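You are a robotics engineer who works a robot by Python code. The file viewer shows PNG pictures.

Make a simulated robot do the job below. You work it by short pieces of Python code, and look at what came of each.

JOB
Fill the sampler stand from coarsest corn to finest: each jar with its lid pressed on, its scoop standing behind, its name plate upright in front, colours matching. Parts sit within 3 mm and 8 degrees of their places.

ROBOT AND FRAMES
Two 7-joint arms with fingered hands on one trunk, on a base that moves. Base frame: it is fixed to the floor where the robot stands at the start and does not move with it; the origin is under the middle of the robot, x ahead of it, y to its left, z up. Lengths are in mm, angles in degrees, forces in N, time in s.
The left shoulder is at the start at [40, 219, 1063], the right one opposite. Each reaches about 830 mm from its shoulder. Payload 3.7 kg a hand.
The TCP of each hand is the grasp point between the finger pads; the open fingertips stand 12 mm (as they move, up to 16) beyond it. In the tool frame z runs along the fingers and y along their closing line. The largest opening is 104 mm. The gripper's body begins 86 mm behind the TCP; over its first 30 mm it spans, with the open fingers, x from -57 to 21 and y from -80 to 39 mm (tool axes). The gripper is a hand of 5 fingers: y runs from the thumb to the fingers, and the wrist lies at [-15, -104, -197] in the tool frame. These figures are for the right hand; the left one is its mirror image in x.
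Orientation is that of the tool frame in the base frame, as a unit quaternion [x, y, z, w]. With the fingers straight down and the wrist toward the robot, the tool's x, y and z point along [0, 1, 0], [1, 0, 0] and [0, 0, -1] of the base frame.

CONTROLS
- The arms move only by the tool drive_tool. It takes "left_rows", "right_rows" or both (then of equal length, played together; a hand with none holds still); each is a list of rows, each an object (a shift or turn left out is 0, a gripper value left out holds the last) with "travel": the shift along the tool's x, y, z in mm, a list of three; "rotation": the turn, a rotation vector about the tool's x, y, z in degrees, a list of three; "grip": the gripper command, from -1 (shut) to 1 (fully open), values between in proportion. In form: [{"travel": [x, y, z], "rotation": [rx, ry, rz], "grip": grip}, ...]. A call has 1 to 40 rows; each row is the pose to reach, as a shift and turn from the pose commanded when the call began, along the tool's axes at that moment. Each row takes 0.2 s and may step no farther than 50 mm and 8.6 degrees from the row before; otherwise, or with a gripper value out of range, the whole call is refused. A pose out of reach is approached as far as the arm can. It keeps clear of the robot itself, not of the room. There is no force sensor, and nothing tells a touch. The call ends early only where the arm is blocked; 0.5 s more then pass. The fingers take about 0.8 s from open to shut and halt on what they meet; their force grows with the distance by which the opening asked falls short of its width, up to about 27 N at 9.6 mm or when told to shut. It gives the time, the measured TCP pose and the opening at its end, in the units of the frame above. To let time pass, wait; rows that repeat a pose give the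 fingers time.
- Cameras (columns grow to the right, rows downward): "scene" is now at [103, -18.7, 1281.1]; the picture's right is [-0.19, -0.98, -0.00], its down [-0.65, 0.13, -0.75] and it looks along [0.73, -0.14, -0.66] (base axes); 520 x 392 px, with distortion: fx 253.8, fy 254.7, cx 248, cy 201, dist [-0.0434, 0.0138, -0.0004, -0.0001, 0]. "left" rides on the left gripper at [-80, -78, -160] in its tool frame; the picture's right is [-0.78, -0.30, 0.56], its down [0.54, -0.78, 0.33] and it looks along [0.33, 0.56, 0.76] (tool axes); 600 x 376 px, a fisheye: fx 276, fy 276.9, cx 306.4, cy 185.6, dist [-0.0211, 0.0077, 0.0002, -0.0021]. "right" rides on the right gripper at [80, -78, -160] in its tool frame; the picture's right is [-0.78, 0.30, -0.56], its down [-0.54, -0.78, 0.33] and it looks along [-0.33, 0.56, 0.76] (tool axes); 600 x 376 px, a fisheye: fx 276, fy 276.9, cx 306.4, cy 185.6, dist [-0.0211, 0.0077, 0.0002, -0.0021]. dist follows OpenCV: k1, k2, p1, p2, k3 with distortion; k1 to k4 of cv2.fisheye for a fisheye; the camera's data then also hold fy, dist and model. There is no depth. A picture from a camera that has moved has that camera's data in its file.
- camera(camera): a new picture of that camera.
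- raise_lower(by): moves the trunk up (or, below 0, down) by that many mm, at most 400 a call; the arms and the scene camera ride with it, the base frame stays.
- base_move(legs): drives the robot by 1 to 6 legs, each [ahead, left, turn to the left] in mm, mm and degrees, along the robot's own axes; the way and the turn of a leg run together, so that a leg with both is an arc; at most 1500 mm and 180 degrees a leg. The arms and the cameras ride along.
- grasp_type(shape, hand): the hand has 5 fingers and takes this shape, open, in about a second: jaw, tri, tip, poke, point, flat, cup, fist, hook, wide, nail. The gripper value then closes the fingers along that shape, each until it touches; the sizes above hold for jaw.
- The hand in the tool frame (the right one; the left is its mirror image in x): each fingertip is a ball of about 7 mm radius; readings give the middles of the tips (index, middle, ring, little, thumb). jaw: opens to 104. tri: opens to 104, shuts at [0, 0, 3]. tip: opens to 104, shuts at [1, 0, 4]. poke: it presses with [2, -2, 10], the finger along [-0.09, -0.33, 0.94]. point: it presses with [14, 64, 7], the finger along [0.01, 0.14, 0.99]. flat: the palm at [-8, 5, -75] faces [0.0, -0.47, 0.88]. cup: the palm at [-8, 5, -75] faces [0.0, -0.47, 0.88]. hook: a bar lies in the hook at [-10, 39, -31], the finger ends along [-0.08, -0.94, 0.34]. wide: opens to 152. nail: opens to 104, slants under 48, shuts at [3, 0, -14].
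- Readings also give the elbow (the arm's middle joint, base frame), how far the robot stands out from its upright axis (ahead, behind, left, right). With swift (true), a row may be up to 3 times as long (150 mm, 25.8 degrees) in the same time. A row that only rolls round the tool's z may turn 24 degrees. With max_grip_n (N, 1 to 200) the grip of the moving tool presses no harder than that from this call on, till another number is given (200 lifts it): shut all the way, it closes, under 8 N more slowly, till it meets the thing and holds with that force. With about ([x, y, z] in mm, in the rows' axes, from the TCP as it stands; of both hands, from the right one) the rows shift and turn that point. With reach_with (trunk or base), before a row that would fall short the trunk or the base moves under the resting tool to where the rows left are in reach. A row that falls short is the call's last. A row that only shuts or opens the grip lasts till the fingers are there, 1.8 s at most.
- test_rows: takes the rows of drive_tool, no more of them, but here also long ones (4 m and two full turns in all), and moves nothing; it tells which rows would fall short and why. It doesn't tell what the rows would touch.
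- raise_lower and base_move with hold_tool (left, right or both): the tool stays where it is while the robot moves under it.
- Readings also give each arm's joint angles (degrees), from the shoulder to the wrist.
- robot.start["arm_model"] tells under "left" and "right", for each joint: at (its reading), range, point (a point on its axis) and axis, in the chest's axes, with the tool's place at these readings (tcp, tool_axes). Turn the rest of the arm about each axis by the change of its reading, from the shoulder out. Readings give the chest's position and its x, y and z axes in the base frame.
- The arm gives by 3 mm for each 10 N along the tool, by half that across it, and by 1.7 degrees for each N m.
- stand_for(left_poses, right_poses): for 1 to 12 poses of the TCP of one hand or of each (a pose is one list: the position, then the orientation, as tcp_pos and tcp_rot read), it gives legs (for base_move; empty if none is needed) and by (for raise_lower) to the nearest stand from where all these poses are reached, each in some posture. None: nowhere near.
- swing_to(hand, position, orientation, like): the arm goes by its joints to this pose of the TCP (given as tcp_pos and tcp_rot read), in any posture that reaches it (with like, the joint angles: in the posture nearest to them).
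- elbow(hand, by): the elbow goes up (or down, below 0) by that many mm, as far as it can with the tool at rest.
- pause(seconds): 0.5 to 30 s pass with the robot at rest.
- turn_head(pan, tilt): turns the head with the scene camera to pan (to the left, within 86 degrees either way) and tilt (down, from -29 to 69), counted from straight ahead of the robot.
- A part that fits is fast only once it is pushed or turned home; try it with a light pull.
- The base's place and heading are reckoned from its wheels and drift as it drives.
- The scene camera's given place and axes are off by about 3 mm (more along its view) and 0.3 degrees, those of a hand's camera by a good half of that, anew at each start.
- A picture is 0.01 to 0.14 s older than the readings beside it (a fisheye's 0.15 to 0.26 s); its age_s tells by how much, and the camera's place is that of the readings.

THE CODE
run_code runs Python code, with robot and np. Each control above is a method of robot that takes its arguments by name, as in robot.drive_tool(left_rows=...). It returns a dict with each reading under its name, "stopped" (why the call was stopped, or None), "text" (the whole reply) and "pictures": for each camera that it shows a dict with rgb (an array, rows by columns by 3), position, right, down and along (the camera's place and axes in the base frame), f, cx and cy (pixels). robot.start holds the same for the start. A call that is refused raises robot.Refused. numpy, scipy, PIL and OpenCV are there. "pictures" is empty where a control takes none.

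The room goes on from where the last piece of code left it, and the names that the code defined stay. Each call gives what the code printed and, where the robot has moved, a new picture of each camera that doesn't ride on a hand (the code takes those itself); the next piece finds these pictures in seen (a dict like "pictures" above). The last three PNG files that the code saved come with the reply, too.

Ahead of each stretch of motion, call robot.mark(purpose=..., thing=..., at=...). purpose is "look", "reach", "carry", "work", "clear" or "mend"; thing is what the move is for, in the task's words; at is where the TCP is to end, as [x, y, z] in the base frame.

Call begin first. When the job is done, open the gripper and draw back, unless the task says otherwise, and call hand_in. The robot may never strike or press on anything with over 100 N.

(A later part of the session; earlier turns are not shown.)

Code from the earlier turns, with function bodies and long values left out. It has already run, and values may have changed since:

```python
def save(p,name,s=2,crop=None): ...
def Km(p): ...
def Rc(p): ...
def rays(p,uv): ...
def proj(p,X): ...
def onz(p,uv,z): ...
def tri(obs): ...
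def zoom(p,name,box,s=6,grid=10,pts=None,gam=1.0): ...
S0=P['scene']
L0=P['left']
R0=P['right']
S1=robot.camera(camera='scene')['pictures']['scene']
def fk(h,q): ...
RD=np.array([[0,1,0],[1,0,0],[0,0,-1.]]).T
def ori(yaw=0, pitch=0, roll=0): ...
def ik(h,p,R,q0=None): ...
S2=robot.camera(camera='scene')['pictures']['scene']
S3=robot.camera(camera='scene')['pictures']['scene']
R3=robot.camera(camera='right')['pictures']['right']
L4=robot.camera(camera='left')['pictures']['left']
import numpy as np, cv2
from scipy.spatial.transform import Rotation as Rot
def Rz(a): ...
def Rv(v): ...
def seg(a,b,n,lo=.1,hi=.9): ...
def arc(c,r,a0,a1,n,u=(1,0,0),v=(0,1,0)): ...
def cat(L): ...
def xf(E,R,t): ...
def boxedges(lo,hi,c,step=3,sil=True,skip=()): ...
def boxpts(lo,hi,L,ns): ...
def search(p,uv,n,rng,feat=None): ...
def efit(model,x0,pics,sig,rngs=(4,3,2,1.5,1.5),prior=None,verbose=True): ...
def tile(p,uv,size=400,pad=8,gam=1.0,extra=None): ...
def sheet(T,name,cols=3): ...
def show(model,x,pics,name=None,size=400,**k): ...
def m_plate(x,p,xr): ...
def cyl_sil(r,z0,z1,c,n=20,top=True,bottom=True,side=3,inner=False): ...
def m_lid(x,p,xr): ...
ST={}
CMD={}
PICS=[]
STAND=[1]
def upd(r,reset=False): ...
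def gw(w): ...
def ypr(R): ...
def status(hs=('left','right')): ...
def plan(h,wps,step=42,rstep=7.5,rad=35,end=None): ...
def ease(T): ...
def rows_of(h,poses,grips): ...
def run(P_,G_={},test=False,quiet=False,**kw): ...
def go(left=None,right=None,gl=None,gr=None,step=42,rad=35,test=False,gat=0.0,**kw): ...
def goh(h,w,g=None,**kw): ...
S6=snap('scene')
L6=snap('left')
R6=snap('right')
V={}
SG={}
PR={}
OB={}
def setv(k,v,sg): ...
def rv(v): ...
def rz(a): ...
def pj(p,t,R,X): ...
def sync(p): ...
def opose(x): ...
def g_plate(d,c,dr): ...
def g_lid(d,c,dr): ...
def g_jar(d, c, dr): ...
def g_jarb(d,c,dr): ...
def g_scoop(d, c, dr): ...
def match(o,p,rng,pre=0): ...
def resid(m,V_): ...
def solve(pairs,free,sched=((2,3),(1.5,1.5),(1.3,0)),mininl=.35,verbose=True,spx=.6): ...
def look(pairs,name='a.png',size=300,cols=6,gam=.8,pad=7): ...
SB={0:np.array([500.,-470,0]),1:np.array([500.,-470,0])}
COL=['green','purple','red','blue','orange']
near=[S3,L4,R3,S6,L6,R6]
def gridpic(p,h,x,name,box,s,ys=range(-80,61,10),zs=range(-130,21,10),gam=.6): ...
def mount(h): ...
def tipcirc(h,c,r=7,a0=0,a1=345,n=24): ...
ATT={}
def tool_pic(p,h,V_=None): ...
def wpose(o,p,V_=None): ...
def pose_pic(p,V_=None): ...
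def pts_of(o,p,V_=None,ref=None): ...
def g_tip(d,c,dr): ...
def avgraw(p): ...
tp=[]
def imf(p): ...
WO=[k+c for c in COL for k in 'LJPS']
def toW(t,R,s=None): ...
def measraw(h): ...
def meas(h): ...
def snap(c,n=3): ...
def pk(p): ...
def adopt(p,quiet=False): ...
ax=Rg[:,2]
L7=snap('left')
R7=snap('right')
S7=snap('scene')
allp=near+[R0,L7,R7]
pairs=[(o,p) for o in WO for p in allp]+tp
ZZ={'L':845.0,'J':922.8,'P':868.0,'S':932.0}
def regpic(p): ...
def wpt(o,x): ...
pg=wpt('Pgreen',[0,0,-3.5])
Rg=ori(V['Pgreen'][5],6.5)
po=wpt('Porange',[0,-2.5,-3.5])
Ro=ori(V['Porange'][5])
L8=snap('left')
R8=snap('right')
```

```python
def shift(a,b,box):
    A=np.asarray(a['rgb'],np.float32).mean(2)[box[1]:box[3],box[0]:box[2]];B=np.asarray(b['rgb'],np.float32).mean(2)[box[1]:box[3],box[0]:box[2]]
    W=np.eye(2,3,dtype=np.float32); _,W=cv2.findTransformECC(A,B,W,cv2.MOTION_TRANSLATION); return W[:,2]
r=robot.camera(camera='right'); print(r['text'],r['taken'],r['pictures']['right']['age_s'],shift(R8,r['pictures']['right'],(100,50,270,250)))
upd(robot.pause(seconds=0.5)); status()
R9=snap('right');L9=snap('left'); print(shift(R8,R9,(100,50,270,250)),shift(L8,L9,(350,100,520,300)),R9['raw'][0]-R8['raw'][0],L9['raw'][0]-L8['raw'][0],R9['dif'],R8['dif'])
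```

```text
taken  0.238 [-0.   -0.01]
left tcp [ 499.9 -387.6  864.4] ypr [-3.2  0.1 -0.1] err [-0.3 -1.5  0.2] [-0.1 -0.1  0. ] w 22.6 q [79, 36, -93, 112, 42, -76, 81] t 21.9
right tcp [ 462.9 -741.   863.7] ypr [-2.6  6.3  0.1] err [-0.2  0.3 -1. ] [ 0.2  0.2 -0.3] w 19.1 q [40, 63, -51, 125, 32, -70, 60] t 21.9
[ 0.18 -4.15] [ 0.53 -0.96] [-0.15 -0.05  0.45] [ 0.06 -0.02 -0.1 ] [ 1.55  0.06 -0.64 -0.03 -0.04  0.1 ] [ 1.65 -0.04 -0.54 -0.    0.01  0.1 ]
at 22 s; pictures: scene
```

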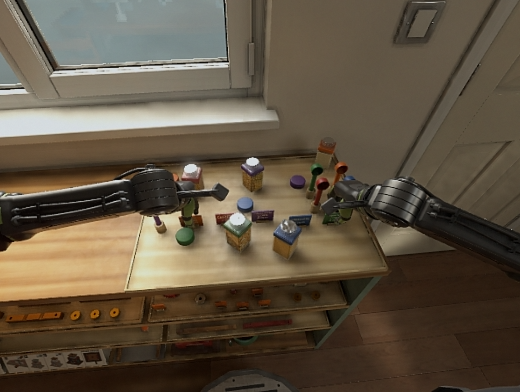

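```python
S9=snap('scene')
for p in (L6,R6,L7,R7,L8,R8): SG[pk(p)][:]=[4,4,4,.4,.4,.4]
for p in (S3,S2,S1): SG[pk(p)][:]=[1.2,1.2,1.2,.6,.6,.6]
for p in (L9,R9):
    for i in (0,1):
        o='T%d_%d'%(p['id'],i); OB[o]=(g_tip,'d_tip'); ATT[o]=p['cam']; setv(o,np.r_[RD@p['tips'][p['cam']][i],0,0,0],[.5,.5,.5,0,0,0]); tp.append((o,p))
for k in 'LJPS': pass
for o in WO: SG[o][2]=6
solve([(o,p) for o in WO for p in (L9,R9)],[pk(L9),pk(R9)],mininl=.5,verbose=2,sched=((2,5),(1.5,1.5),(1.3,0)))
allp=[S0,R0,L0,S3,L4,R3,S6,L6,R6,L7,R7,L9,R9,S9]
pairs=[(o,p) for o in WO for p in allp]+tp
M=solve(pairs,WO+[o for o,p in tp]+['s0','d_tip','d_plate','d_lid','d_jar','d_scoop','m_scene','m_left','m_right']+[pk(p) for p in allp],sched=((1.5,1.5),(1.3,0)),mininl=.5,verbose=0)
for k in WO+['s0','d_tip','d_plate','d_lid','d_jar','d_scoop','m_scene','m_left','m_right']+[pk(p) for p in allp]: print(k,V[k].round(2))
adopt(L9);adopt(R9)
```

```text
p18 [-0.55 -0.01 -0.97  0.06 -0.07  0.01] sd [0.3 0.3 0.1 0.1 0.1 0. ]
  p17 [-0.59  1.47  0.39  0.16 -0.01  0.06] sd [0.2 0.2 0.2 0.1 0.1 0. ]
  inl [('Lgreen', 18, 0.69), ('Pgreen', 17, 0.61), ('Sgreen', 17, 0.43), ('Lpurple', 17, 0.95), ('Ppurple', 18, 0.93), ('Ppurple', 17, 0.84), ('Jred', 18, 0.73), ('Pred', 18, 0.59), ('Sred', 17, 0.6), ('Lblue', 18, 0.86), ('Lblue', 17, 0.76), ('Pblue', 17, 0.84)]
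Lgreen [ 464.96 -368.56  843.64    0.      0.     -2.  ]
Jgreen [ 436.14 -496.93  921.86    0.      0.     43.28]
Pgreen [ 462.74 -741.69  869.12    0.      0.72   -2.28]
Sgreen [ 559.71 -708.4   931.9    -0.24   -0.79   -2.97]
Lpurple [ 613.93 -687.23  844.68    0.      0.     -2.  ]
Jpurple [ 621.5  -555.08  921.68    0.      0.     30.9 ]
Ppurple [ 494.11 -563.66  868.01    0.      0.93   -2.41]
Spurple [ 496.47 -306.72  930.74   -0.35   -0.55   -0.94]
Lred [ 588.15 -311.95  844.15    0.      0.     -2.  ]
Jred [ 616.22 -392.12  921.25    0.      0.    -11.44]
Pred [ 497.54 -473.84  867.63    0.      0.19   -2.48]
Sred [ 508.37 -706.68  931.81   -0.02   -0.58   -2.08]
Lblue [ 546.84 -525.2   843.97    0.      0.     -2.  ]
Jblue [ 403.62 -601.63  922.6     0.      0.    -42.75]
Pblue [ 466.46 -652.09  868.49    0.      0.7    -2.33]
Sblue [ 505.76 -769.95  932.08   -0.61   -1.01   -1.69]
Lorange [ 671.05 -319.98  844.3     0.      0.     -2.  ]
Jorange [ 688.63 -787.42  920.82    0.      0.    -29.68]
Porange [ 499.5  -384.31  866.64    0.     -3.12   -2.34]
Sorange [ 557.56 -771.77  931.98   -1.1    -1.09   -1.22]
s0 [ 1.3   8.2  -0.14]
d_tip [6.63]
d_plate [54.56 37.86  3.07]
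d_lid [21.41 14.45]
d_jar [16.58 44.6  15.97 26.56 42.   92.  ]
d_scoop [13.74  8.3   7.09  5.17 78.   12.42]
m_scene [ 1.12  1.79  0.66 -0.22 -0.26  0.07]
m_left [-1.65  0.81  3.17 -0.11  0.07 -0.02]
m_right [-1.12 -0.13 -1.41 -0.12 -0.07 -0.08]
p0 [-0.06  0.27 -0.25 -0.03 -0.01  0.02]
p4 [ 0.43 -0.07 -0.33 -0.05  0.01 -0.09]
p3 [-0.38 -0.36 -0.07  0.03  0.    0.02]
p5 [-0.04 -0.22  0.06 -0.03 -0.01 -0.02]
p6 [ 0.27 -0.13  0.48 -0.05  0.03  0.01]
p7 [-0.52 -0.76 -0.58 -0.01 -0.08  0.01]
p9 [ 0.02  0.18  0.15 -0.   -0.02  0.01]
p10 [ 0.8  -1.16  1.74 -0.11  0.23 -0.08]
p11 [-0.26 -0.26  0.51 -0.19  0.04  0.02]
p12 [ 0.03 -0.06  0.42  0.07  0.13 -0.01]
p13 [ 1.31 -0.46 -1.52 -0.03  0.15  0.  ]
p18 [ 0.13 -0.32 -0.15  0.03  0.04 -0.04]
p17 [-0.22  1.27 -0.24  0.04  0.04  0.01]
p19 [ 0.36 -0.02  0.14 -0.03 -0.04 -0.01]
left true tcp [ 500.1 -387.8  864.8] ypr [-3.3  0.1 -0.2] vs cmd [-0.1 -1.7  0.6] [-0.2 -0.1 -0.1]
right true tcp [ 462.8 -741.3  863. ] ypr [-2.6  6.4  0.1] vs cmd [-0.3 -0.  -1.7] [ 0.1  0.1 -0.3]
at 22 s; pictures: none, as the robot has not moved
```

```python
def grip(left=None,right=None,n=1,**kw):
    P_={};G_={}
    for h,g in(('left',left),('right',right)):
        if g is not None: P_[h]=[CMD[h]]*n; G_[h]=[g]*n
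    r=run(P_,G_,**kw)
    for h in P_: print('  tips',h,np.array(ST[h+'_fingertips'])[[0,1,4]].tolist())
    return r
def rest(): upd(robot.pause(seconds=0.5))
grip(left=-1,right=-1,max_grip_n=12)
robot.mark(purpose='carry',thing='orange and green name plates',at=[440,-741,985])
pl,Rl=CMD['left'];pr,Rr_=CMD['right']
go(left=[(pl+[0,0,16],None)],right=[(pr+[-.5,0,16],None)],step=8)
rest()
L10=snap('left');R10=snap('right')
print(ST['left_fingertips'],ST['right_fingertips'])
zoom(L10,'a.png',(260,170,400,300),7,gam=.7); zoom(R10,'b.png',(220,170,360,300),7,gam=.7)
```

```text
left tcp [ 501.  -387.6  864.6] ypr [-3.2  0.2 -0.2] err [ 0.9  0.2 -0.2] [ 0.  -0.1  0.1] w 0.6 q [79, 36, -93, 112, 42, -76, 81] t 23.6
right tcp [ 463.  -740.9  863.7] ypr [-2.6  6.3  0.1] err [0.2 0.4 0.7] [ 0.   0.1 -0. ] w 0.1 q [40, 63, -51, 125, 32, -70, 60] t 23.6
  tips left [[-10.0, 4.9, 3.5], [9.2, 5.5, 4.1], [0.2, -8.0, 1.9]]
  tips right [[8.7, 6.0, 4.6], [-9.7, 6.0, 4.5], [0.0, -7.9, 2.6]]
left tcp [ 500.2 -388.1  880.5] ypr [-3.2  0.1 -0.1] err [ 0.1 -0.3 -0.3] [ 0.1 -0.   0.1] w 1.0 q [81, 37, -92, 112, 44, -77, 80] t 25.0
right tcp [ 461.3 -741.2  879.5] ypr [-2.6  6.3  0.1] err [-1.   0.1  0.5] [ 0.   0.1 -0. ] w 0.1 q [41, 64, -50, 126, 35, -72, 59] t 25.0
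[[-8.4, 5.4, 4.6], [9.2, 5.5, 4.1], [24.3, -4.9, -65.1], [36.9, -5.2, -71.4], [0.2, -8.0, 1.9]] [[8.8, 5.8, 3.3], [-9.7, 6.0, 4.5], [-25.5, -4.4, -66.3], [-36.9, -6.1, -70.0], [0.0, -7.9, 2.6]]
at 26 s; pictures: scene, a.png, b.png
```

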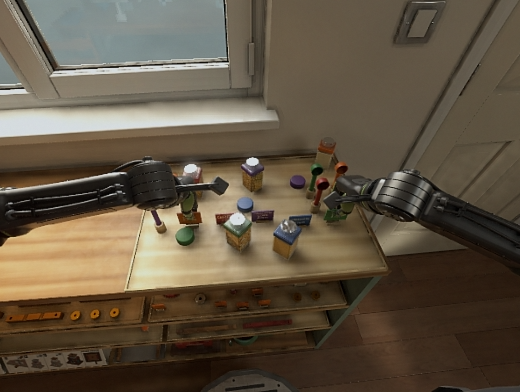

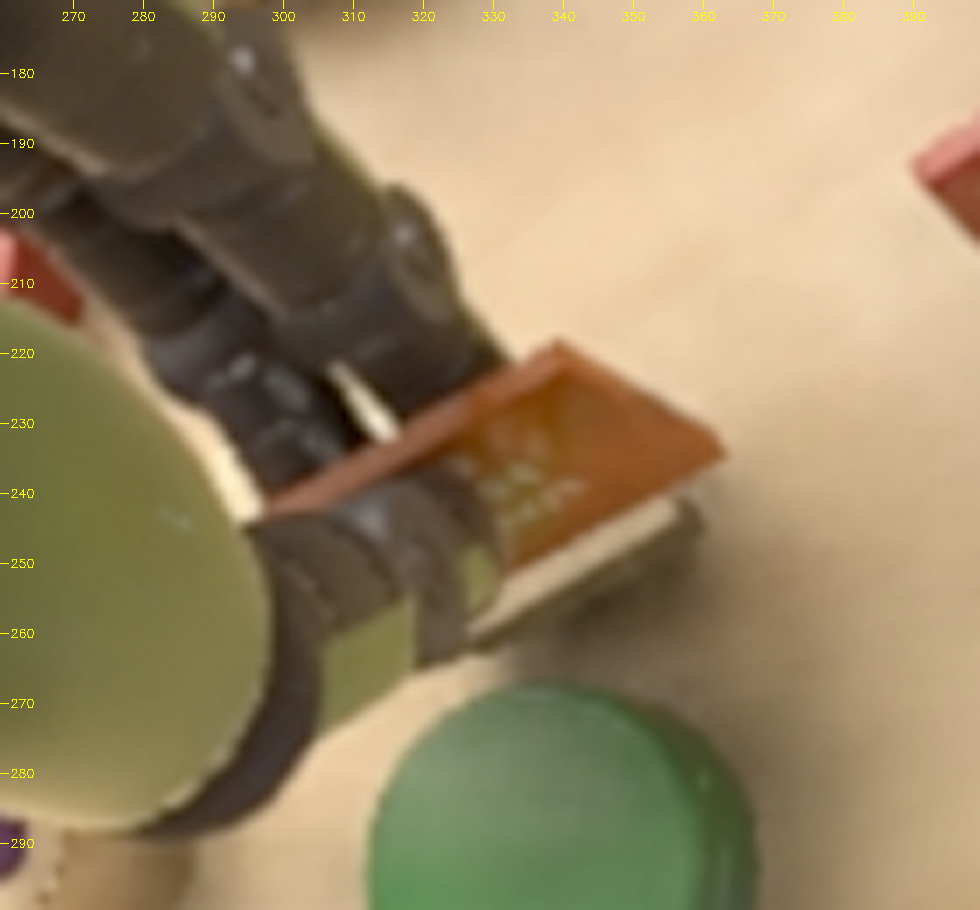

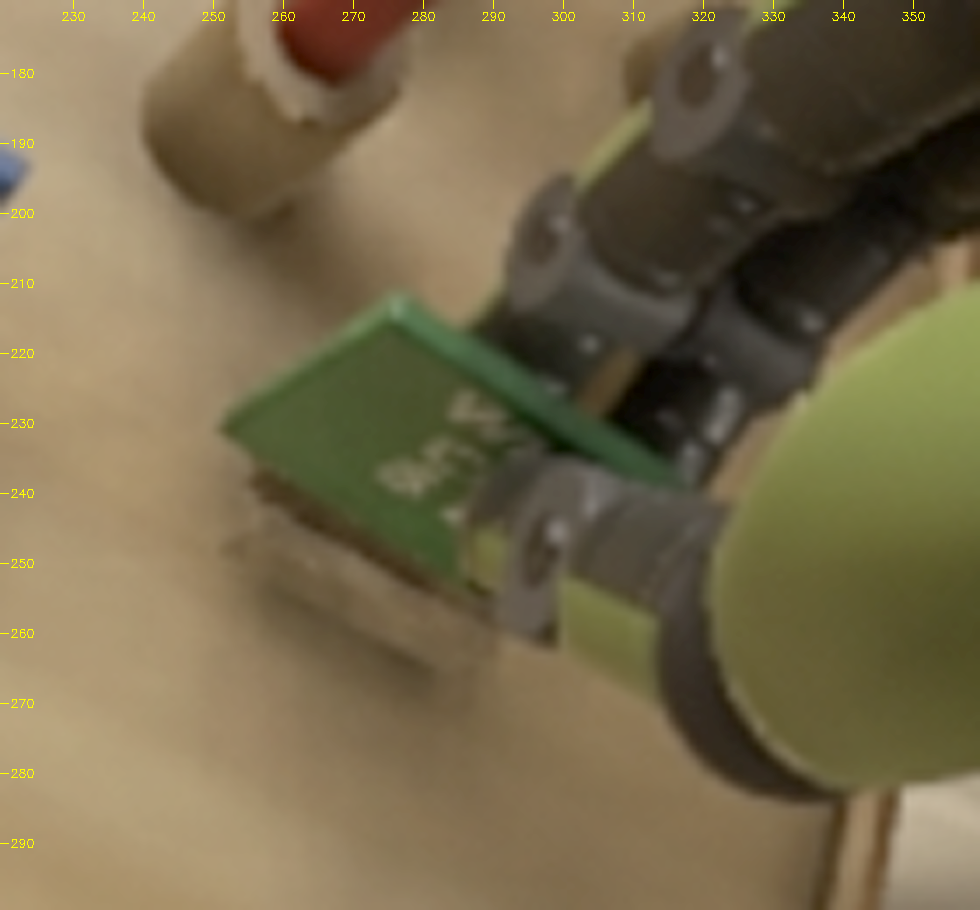

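```python
pl,Rl=CMD['left'];pr,Rr_=CMD['right']
go(left=[(pl+[0,0,80],None),([500,-390,1000],ori(-2))],right=[(pr-Rr_[:,2]*85,None),([465,-755,1000],ori(-2))],step=38,rad=20)
def new_stand(k,b):
    STAND[0]=k; SB[k]=np.array(b,float); setv('s%d'%k,[0,0,0],[25,25,1.5])
def base(leg,b):
    old={h:(CMD[h],meas(h)) for h in CMD}
    r=robot.base_move(legs=leg if isinstance(leg[0],list) else [leg]); new_stand(max(SB)+1,b); upd(r,True); print(ST['robot x, y, heading'],ST['clock'])
robot.mark(purpose='carry',thing='orange and green name plates',at=[530,510,1000])
base([12,915,-0.6],[560,420,0])
upd(robot.turn_head(pan=0,tilt=50)); rest()
S11=snap('scene');L11=snap('left');R11=snap('right'); status()
save(L11,'b.png',2.3);save(R11,'c.png',2.3);zoom(S11,'a.png',(130,110,400,260),4.5)
```

```text
left tcp [ 501.  -388.3  998.9] ypr [-1.9 -0.5 -0.2] err [ 1.   1.7 -1.1] [-0.2  0.5  0.1] w 0.5 q [93, 36, -84, 112, 60, -87, 75] t 27.0
right tcp [ 465.4 -753.2 1000.6] ypr [-1.8 -0.1 -0.1] err [0.4 1.8 0.6] [-0.1  0.1  0.2] w 0.1 q [61, 61, -44, 121, 59, -91, 48] t 27.0
[52.4, 423.3, -3.1] 32.0
left tcp [552.1 487.3 999.2] ypr [-3.6 -0.5 -0. ] err [-0.1  1.5  1. ] [0. 0. 0.] w 0.5 q [94, 36, -84, 112, 60, -87, 75] t 33.5
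right tcp [ 505.7  122.9 1000. ] ypr [-3.5 -0.2 -0.2] err [-0.5  0.6  0.6] [0. 0. 0.] w 0.1 q [61, 61, -44, 121, 59, -91, 48] t 33.5
at 34 s; pictures: scene, b.png, c.png, a.png
```

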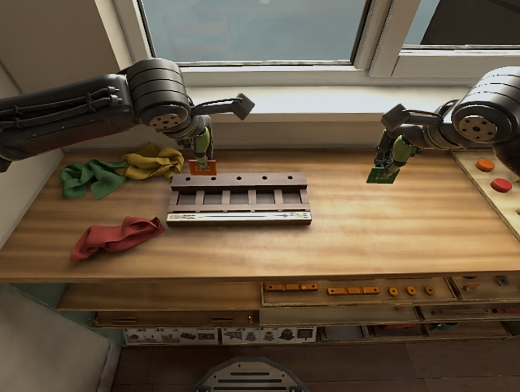

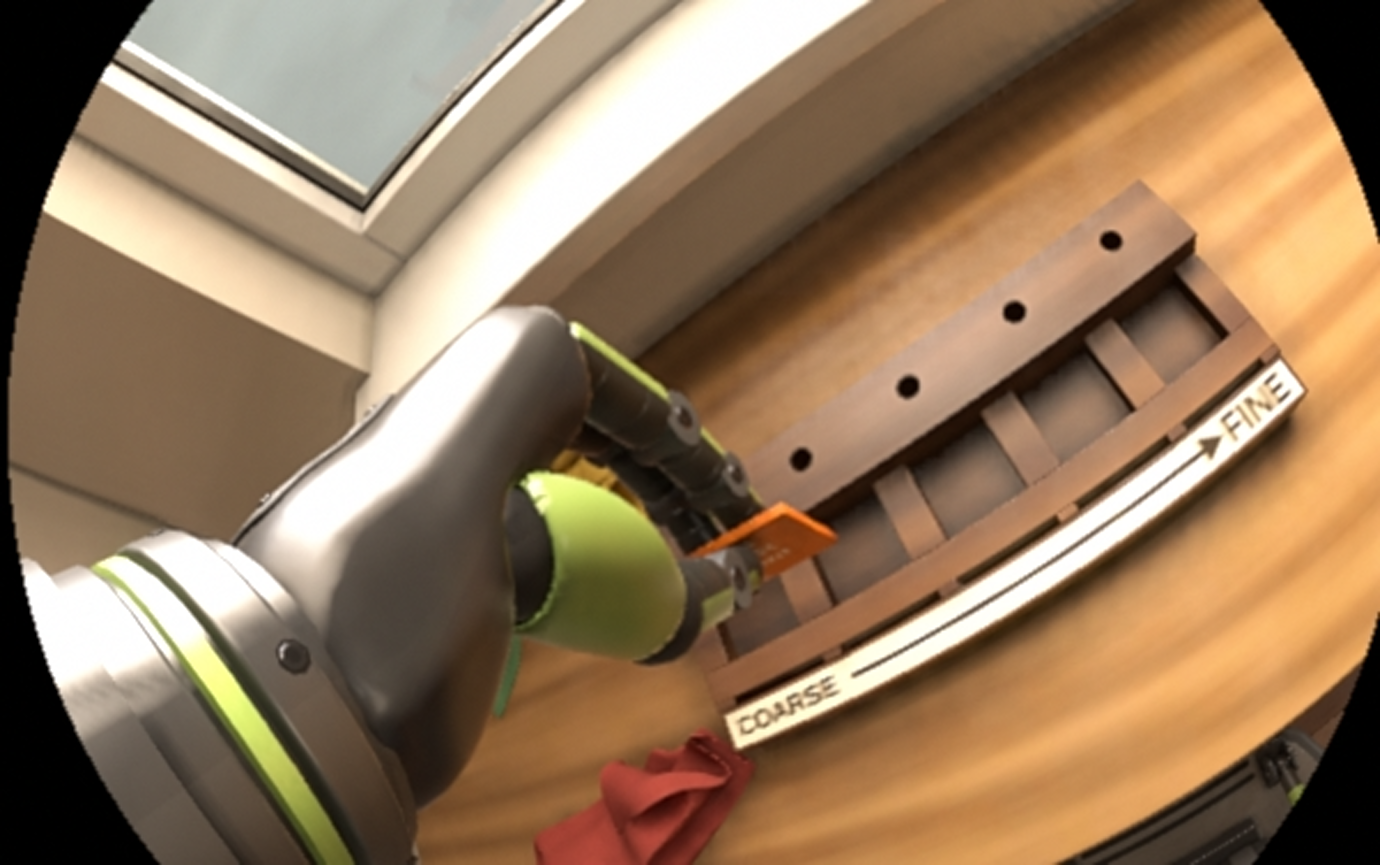

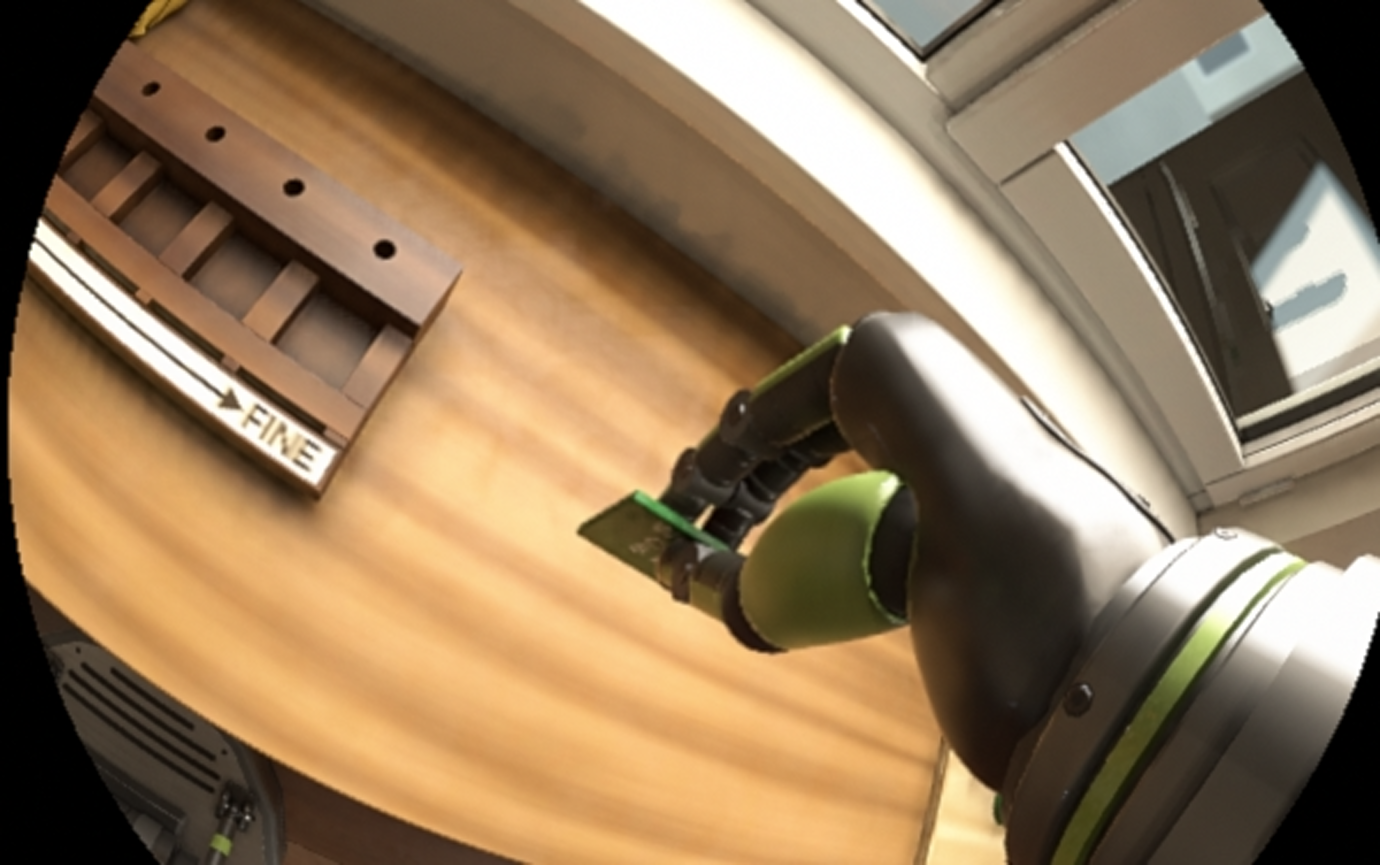

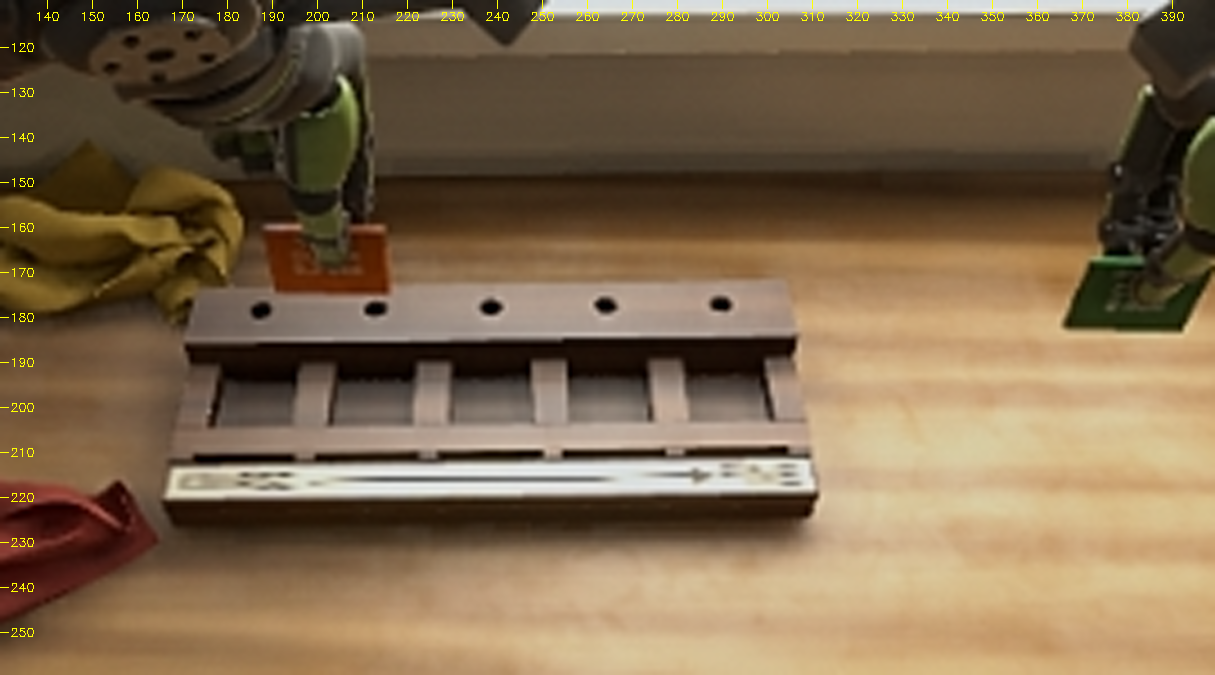

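```python
zoom(L11,'a.png',(420,70,580,240),7,gam=.8); zoom(R11,'b.png',(50,70,210,230),7,gam=.8)
setv('s2',[0,0,0],0)
for p in (S11,L11,R11): sync(p)
for n,a,b,c in [('hole5',(289.7,177.2),(483,104.3),(167,108)),('hole4',(264,177.3),(441,135.3),(127.5,81.2)),('hole3',(238.7,177.7),(394.5,167.4),(93.5,58)),('label FR',(311.3,219.3),(568,170.5),(138.5,212)),('back R',(304.5,171.5),(496,78),(201,117.5))]:
    print(n,*tri([(S11,a),(L11,b),(R11,c)]))
print('wall',onz(S11,[(62,150),(0,247)],826),'edge',onz(S11,[(0,279),(260,277),(519,272)],826))
```

```text
hole5 [623.72 279.94 869.34] [array([-0.1,  0.3]), array([ 0. , -0.9]), array([-0.2, -0.1])]
hole4 [626.9  348.19 869.1 ] [array([-0.1,  0.5]), array([-0.1, -1.1]), array([-0.3, -0.3])]
hole3 [630.11 416.13 868.72] [array([-0.3,  0.3]), array([ 0.6, -0.9]), array([-0.1, -0.4])]
label FR [500.3  243.95 847.22] [array([-0.2,  0.2]), array([-0.3, -1.9]), array([-0.9,  0.9])]
back R [640.07 236.78 869.93] [array([-0.1,  0.9]), array([ 0.3, -1.1]), array([ 0.2, -1.4])]
wall [[838.92 998.25 826.  ]
 [475.02 996.91 826.  ]] edge [[ 393.06  950.32  826.  ]
 [ 371.41  378.42  826.  ]
 [ 346.01 -198.    826.  ]]
at 34 s; pictures: a.png, b.png
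```

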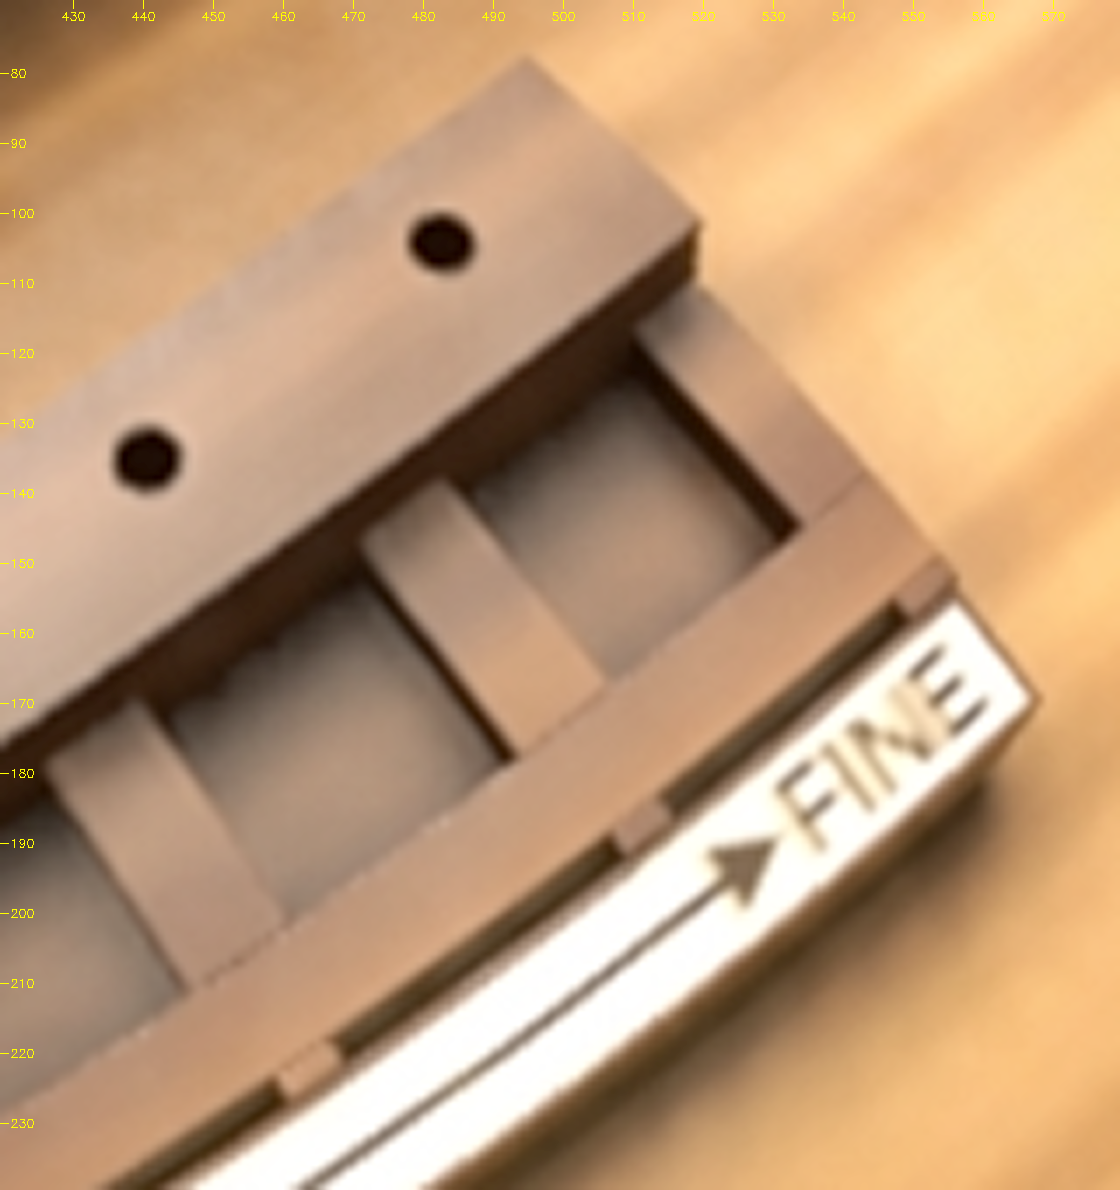

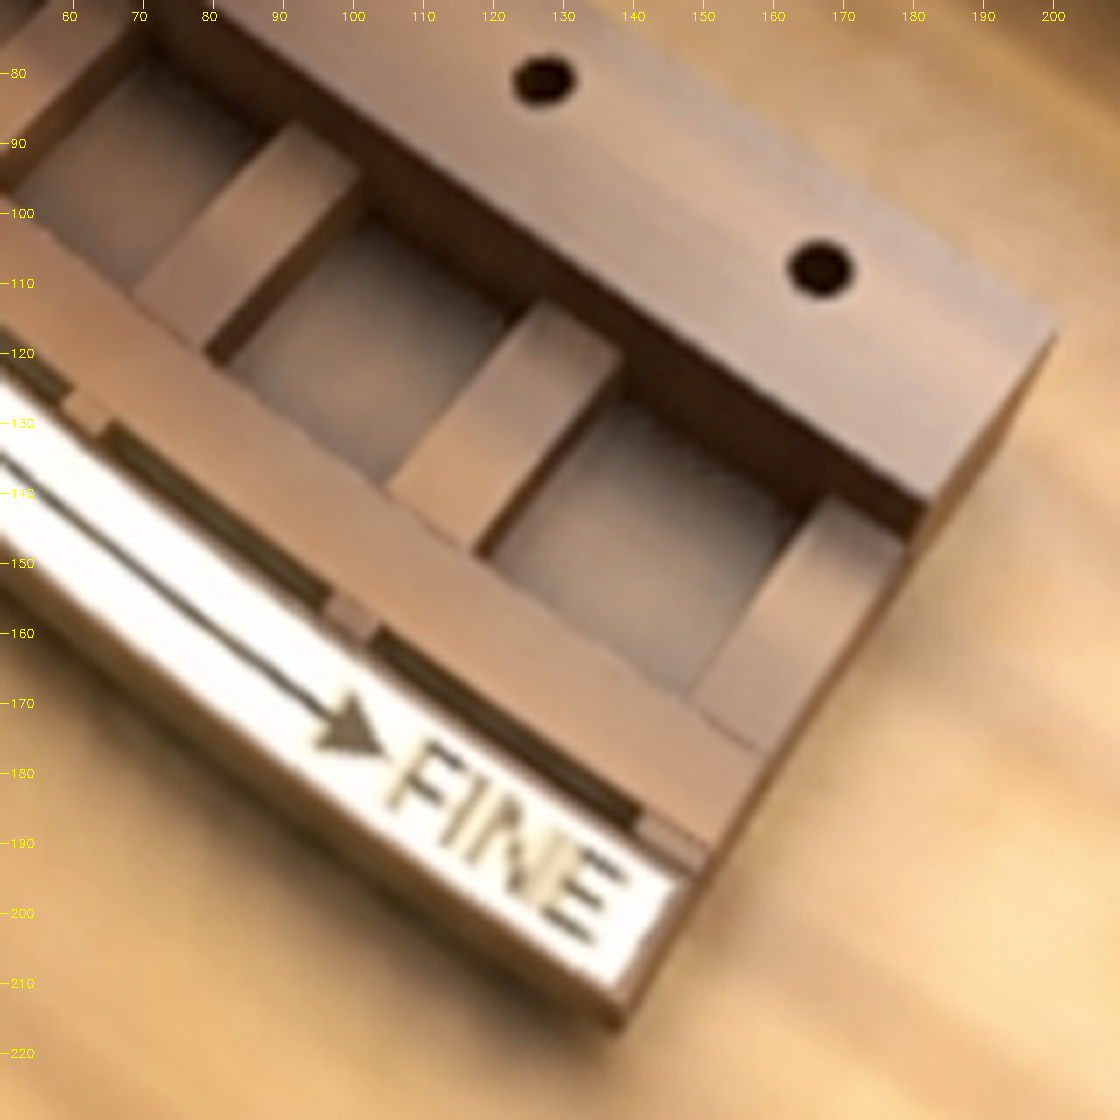

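```python
print(ST['stands out'],ST['left_elbow'],ST['right_elbow'])
def rect(p,R,t,z,xr,yr,s=4,gam=.8,tick=10):
    xs=np.arange(xr[1],xr[0],-1/s); ys=np.arange(yr[1],yr[0],-1/s); Y,X=np.meshgrid(ys,xs)
    Q=np.c_[X.ravel(),Y.ravel(),np.full(X.size,z)]@R.T+t; uv=pj(p,*pose_pic(p),Q).astype(np.float32).reshape(*X.shape,2)
    im=cv2.remap(np.asarray(p['rgb'],np.float32),uv[...,0],uv[...,1],cv2.INTER_CUBIC).clip(0,255); im=(255*(im/255)**gam).astype(np.uint8)
    for x in range(int(np.ceil(xr[0]/tick))*tick,int(xr[1]),tick):
        v=int((xr[1]-x)*s); cv2.line(im,(0,v),(8,v),(0,255,255),1); cv2.putText(im,str(x),(10,v+4),0,.35,(0,255,255),1)
    for y in range(int(np.ceil(yr[0]/tick))*tick,int(yr[1]),tick):
        u=int((yr[1]-y)*s); cv2.line(im,(u,0),(u,8),(0,255,255),1); cv2.putText(im,str(y),(u-10,20),0,.33,(0,255,255),1)
    return im
Rs=rz(-2.7); ts=np.array([630.1,416.1,0])-Rs@[65,0,0]
sheet([rect(L11,Rs,ts,849,(-75,35),(-185,185),4),rect(R11,Rs,ts,849,(-75,35),(-185,185),4)],'a.png',1)
```

```text
[545.0, 355.0, 452.0, 569.0] [379.9, 792.7, 1163.3] [214.9, -79.8, 1077.3]
at 34 s; pictures: a.png
```

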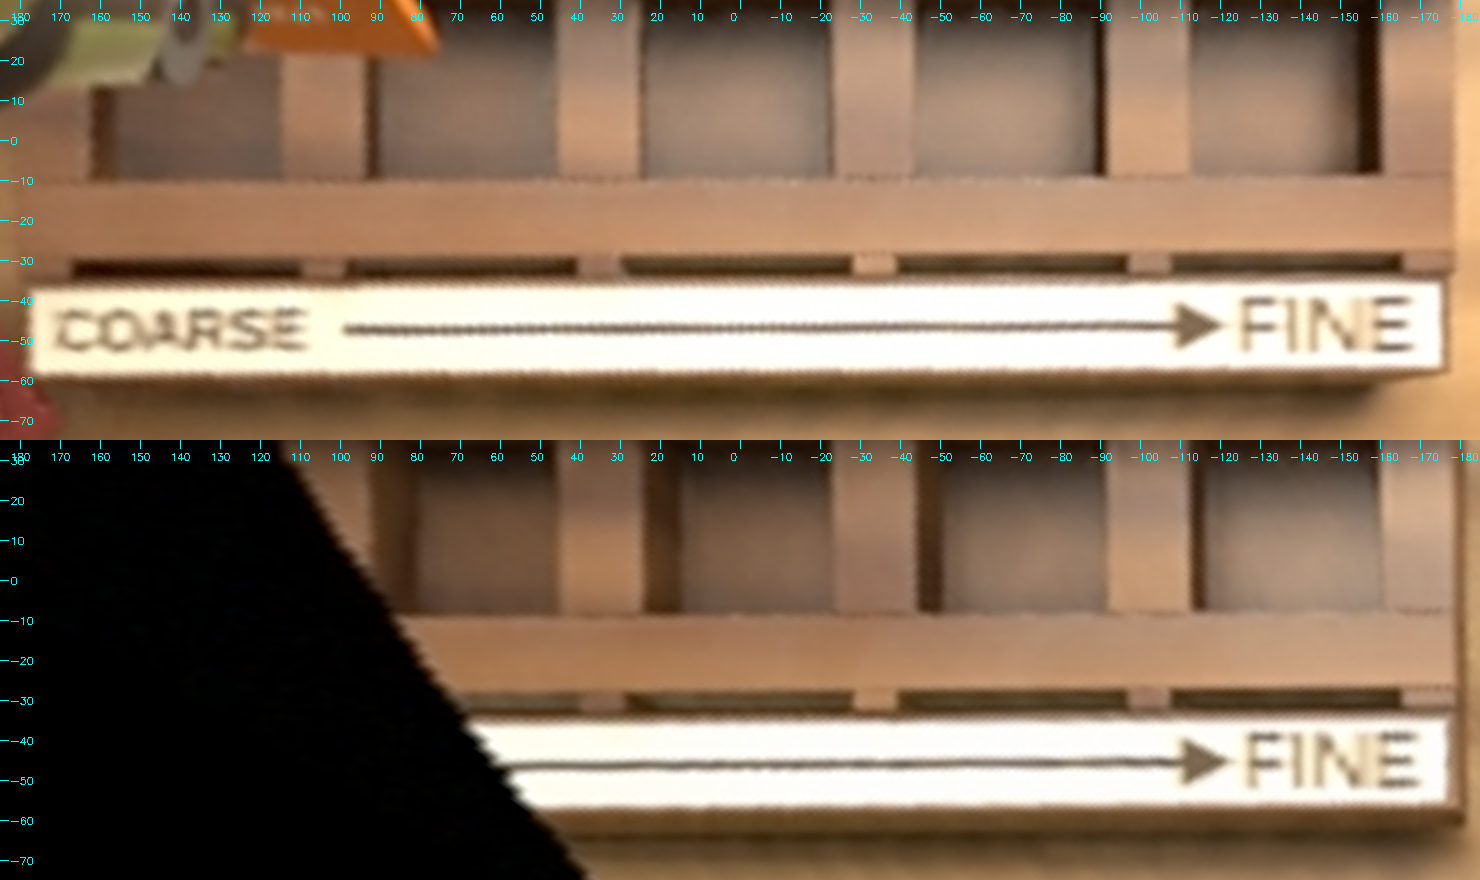

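```python
src4=r'''
def g_stand(d,c,dr):
    P_,a,xf_,xs,hs,xh,rh,sb,sf,sl,lb,lf,ll,xa=d[:14]; L=[]
    for i in range(-2,3):
        y=i*P_
        L+=[arc([xh,y,hs],rh,0,330,12),seg([xs,y-30,hs],[xs,y+30,hs],8),seg([sb,y-sl,0],[sb,y+sl,0],10),seg([lb,y-30,0],[lb,y+30,0],6),seg([lf,y-30,0],[lf,y+30,0],6),seg([xf_,y-a,0],[xf_,y+a,0],5)]
        for s in(-1,1): L+=[seg([xf_,y+s*a,0],[xs,y+s*a,0],7),seg([sf,y+s*sl,0],[sb,y+s*sl,0],2,.4,.6)]
    L+=[seg([xa,-100,0],[xa,90,0],0)]
    for s in(-1,1): L+=[seg([lf,s*ll,0],[lb,s*ll,0],4,.2,.8)]
    return cat(L)
def g_plateH(d,c,dr):
    def g(d): return [-d[2]/2,-d[0]/2,-d[1]],[d[2]/2,d[0]/2,0]
    lo,hi=g(dr); L=boxedges(lo,hi,c,sil=False); lo,hi=g(d); return boxpts(lo,hi,L,(0,22,14))
def handcaps(h,tips):
    sx=1 if h=='right' else -1; C=[]
    for i in (0,1):
        t=tips[i]; e=t[1]-17; x=t[0]
        P_=[np.array([x,27,-72.]),np.array([x,28+.55*e,-30]),np.array([x,23+.8*e,-12]),t]
        C+=[(P_[0],P_[1],10.5),(P_[1],P_[2],9),(P_[2],P_[3],7.3)]
    t=tips[4]; e=t[1]+18
    P_=[np.array([0,-26,-85.]),np.array([0,-31+.35*e,-58]),np.array([0,-37+.55*e,-38]),np.array([0,-29+.85*e,-11]),t]
    C+=[(P_[0],P_[1],19),(P_[1],P_[2],14),(P_[2],P_[3],9.5),(P_[3],P_[4],8.3)]
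    for x in (7,-15,-40): C+=[(np.array([x*sx,22,-82.]),np.array([x*sx*.8,-50,-125.]),17),(np.array([x*sx*.5,-45,-108.]),np.array([-12*sx,-80,-160.]),27)]
    return C
def raycap(o,X,a,b,r):
    """True where the segment o->X passes within r of segment ab (and in front of X)"""
    D=X-o; Ln=np.linalg.norm(D,axis=1); D=D/Ln[:,None]; hit=np.zeros(len(X),bool)
    for u in np.linspace(0,1,max(2,int(np.linalg.norm(b-a)/4)+1)):
        c=a+(b-a)*u-o; s=D@c; d2=c@c-s*s; hit|=(d2<r*r)&(s<Ln+1)&(s>0)
    return hit
def raybox(o,X,lo,hi):
    D=X-o
    with np.errstate(divide='ignore',invalid='ignore'): t0=(np.array(lo)-o)/D; t1=(np.array(hi)-o)/D
    a=np.minimum(t0,t1).max(1); b=np.maximum(t0,t1).min(1); return (a<b)&(a<1)&(b>0)
def boxes(o):
    k=o[0] if o[0]!='H' else o[1]
    return {'P':[([-2.5,-28.5,-38],[2.5,28.5,1])],'L':[([-21,-21,-15],[21,21,1])],'J':[([-23.5,-23.5,-92],[23.5,23.5,-14]),([-18,-18,-15],[18,18,1])],'S':[([-9,-14,-14],[8,14,14]),([-6,-6,-100],[6,6,0])]}.get(k,[])
def occluded(o,p,X):
    t,R=pose_pic(p); occ=np.zeros(len(X),bool)
    if o[0]=='T': return occ
    for h in(('left','right') if 'tcp' in p and 'tips' in p else ()):
        if h not in p['tips'] or (p['cam']!='scene' and p['cam']!=h): continue
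        tt,RT=tool_pic(p,h); o_=RT.T@(t-tt); Xl=(X-tt)@RT
        for a,b,r in handcaps(h,p['tips'][h]): occ|=raycap(o_,Xl,a,b,r+.7)
        if p['cam']=='scene': occ|=raycap(o_,Xl,np.array([0,-70,-150.]),np.array([0,-104,-197.]),52)
    for k in p.get('objs',()):
        if k==o or k not in V or not boxes(k): continue
        Ro,to=wpose(k,p); o_=Ro.T@(t-to); Xl=(X-to)@Ro
        for lo,hi in boxes(k): occ|=raybox(o_,Xl,lo,hi)
    return occ
_match0=match if '_match0' not in globals() else _match0
def match(o,p,rng,pre=0):
    X,T,ref=pts_of(o,p); t,R=pose_pic(p); uv=pj(p,t,R,X); tt=pj(p,t,R,X+.2*T)-uv; tt/=np.linalg.norm(tt,axis=1,keepdims=True)+1e-12
    n=np.c_[tt[:,1],-tt[:,0]]; H,W=p['rgb'].shape[:2]
    vis=(((X-t)@R)[:,2]>10)&(uv[:,0]>3)&(uv[:,1]>3)&(uv[:,0]<W-4)&(uv[:,1]<H-4)
    if p['model']=='fisheye': vis&=np.hypot(uv[:,0]-p['cx'],uv[:,1]-p['cy'])<290
    if vis.sum()<8: return None
    vis&=~occluded(o,p,X)
    if vis.sum()<8: return None
    sh=np.zeros(2)
    if pre:
        f=imf(p)
        if '_g' not in p: p['_g']=[(cv2.Sobel(f,-1,a,b,ksize=3)/8).astype(np.float32) for a,b in((1,0),(0,1))]
        g=np.arange(-pre,pre+.1,.5); S=np.array([(a,b) for a in g for b in g]); q=(uv[vis][None]+S[:,None]).astype(np.float32); nn=n[vis]
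        gx,gy=[cv2.remap(G,q[...,0],q[...,1],cv2.INTER_LINEAR) for G in p['_g']]
        m=np.linalg.norm(gx*nn[None,:,0,None]+gy*nn[None,:,1,None],axis=2); sc=np.sqrt(np.minimum(m,30)).mean(1)*(1-.1*(S**2).sum(1)/pre**2); sh=S[sc.argmax()]
    d=np.zeros(len(X));w=d.copy(); d[vis],w[vis]=search(p,uv[vis]+sh,n[vis],rng)
    return dict(o=o,p=p,ref=ref,q=uv+sh+n*d[:,None],n=n,w=w,vis=vis,inl=float(((np.abs(d)<max(.7,rng*.45))&(w>.3))[vis].mean()),sh=sh)
def look(pairs,name='a.png',size=300,cols=6,gam=.8,pad=7,near=None):
    T=[]
    for o,p in pairs:
        t,R=pose_pic(p); os_=[o] if isinstance(o,str) else o; U=[]
        for k in os_:
            X=pts_of(k,p)[0]; X=X[~occluded(k,p,X)]
            if near is not None: X=X[np.linalg.norm(X-near[0],axis=1)<near[1]]
            U.append(pj(p,t,R,X))
        im=tile(p,np.vstack(U),size,gam=gam,pad=pad); cv2.putText(im,'%s %d'%(os_[0],p['id']),(50,12),0,.4,(255,255,0),1); T.append(im)
    sheet(T,name,cols)
'''
open('/workdir/ba3.py','w').write(src4); exec(src4)
OB['K']=(g_stand,'d_stand'); setv('d_stand',[68,23.7,-24,24,20,50,6.3,-43.5,-49,29,-50,-72.5,176.5,-62],[.3,1,2,2,2,0,1,2,0,1,2,2,2,0])
setv('K',np.r_[ts+Rs@[15,0,849],0,0,-2.9],[5,5,5,.15,.15,1])
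for h,c,pre_,p_ in(('left','orange',L9,L10),('right','green',R9,R10)):
    o='HP'+c; OB[o]=(g_plateH,'d_plate'); ATT[o]=h
    t,R=tool_pic(pre_,h); U=R@RD.T; x=U.T@(V['P'+c][:3]-t); print(x)
    setv(o,[-1.2,x[1],x[2],0,0,0],[.7,3,3,3,8,2])
for p in (S11,L11,R11): p['objs']=['HPorange','HPgreen']
M=solve([('K',p) for p in (S11,L11,R11)],['K','d_stand']+[pk(p) for p in (S11,L11,R11)],sched=((2,3),(1.5,1.5),(1.3,0)),verbose=2)
S11['sib']={'left':L11,'right':R11}
M=solve([('HPorange',L11),('HPorange',L10),('HPgreen',R11),('HPgreen',R10)],['HPorange','HPgreen'],sched=((4,0),(3,0),(2,0),(1.3,0)),mininl=0)
look([('K',L11),('K',R11)],'a.png',800)
look([('HPorange',L11),('HPorange',L10),('HPorange',S11),('HPgreen',R11),('HPgreen',R10),('HPgreen',S11)],'b.png',450,3,gam=.6)
```

```text
[-0.82  3.41  1.85]
[ 0.65 -0.35  6.05]
  K [579.29 418.57 850.79  -0.    -0.05  -2.36] sd [1.1 0.9 1.3 0.1 0.1 0.1]
  d_stand [ 68.15  23.94 -23.78  23.16  18.63  50.     5.85 -42.57 -49.    28.65 -49.98 -71.73 175.1  -62.  ] sd [0.2 0.1 0.3 0.2 0.4 0.  0.1 0.3 0.  0.2 0.4 0.4 0.5 0. ]
  p22 [-0.37  0.1  -0.22 -0.06 -0.05  0.07] sd [1.  1.  1.  0.1 0.1 0.1]
  p23 [ 0.6  -0.55  0.52  0.04  0.05 -0.07] sd [0.9 0.9 0.8 0.1 0.1 0.1]
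  p24 [-0.06 -0.02 -0.47  0.03 -0.04 -0.01] sd [0.9 0.9 0.9 0.1 0.1 0.1]
  inl [('K', 22, 0.96), ('K', 23, 0.88), ('K', 24, 0.65)]
  HPorange [-1.11  2.39  3.42  1.31  2.44 -1.02] sd [0.6 0.5 1.3 0.7 0.3 0.6]
  HPgreen [-1.1   0.84  8.07 -1.68  6.23 -2.13] sd [0.6 0.4 1.2 0.6 0.3 0.5]
  inl [('HPorange', 23, 0.34), ('HPorange', 20, 0.37), ('HPgreen', 24, 0.38), ('HPgreen', 21, 0.38)]
at 34 s; pictures: a.png, b.png
```

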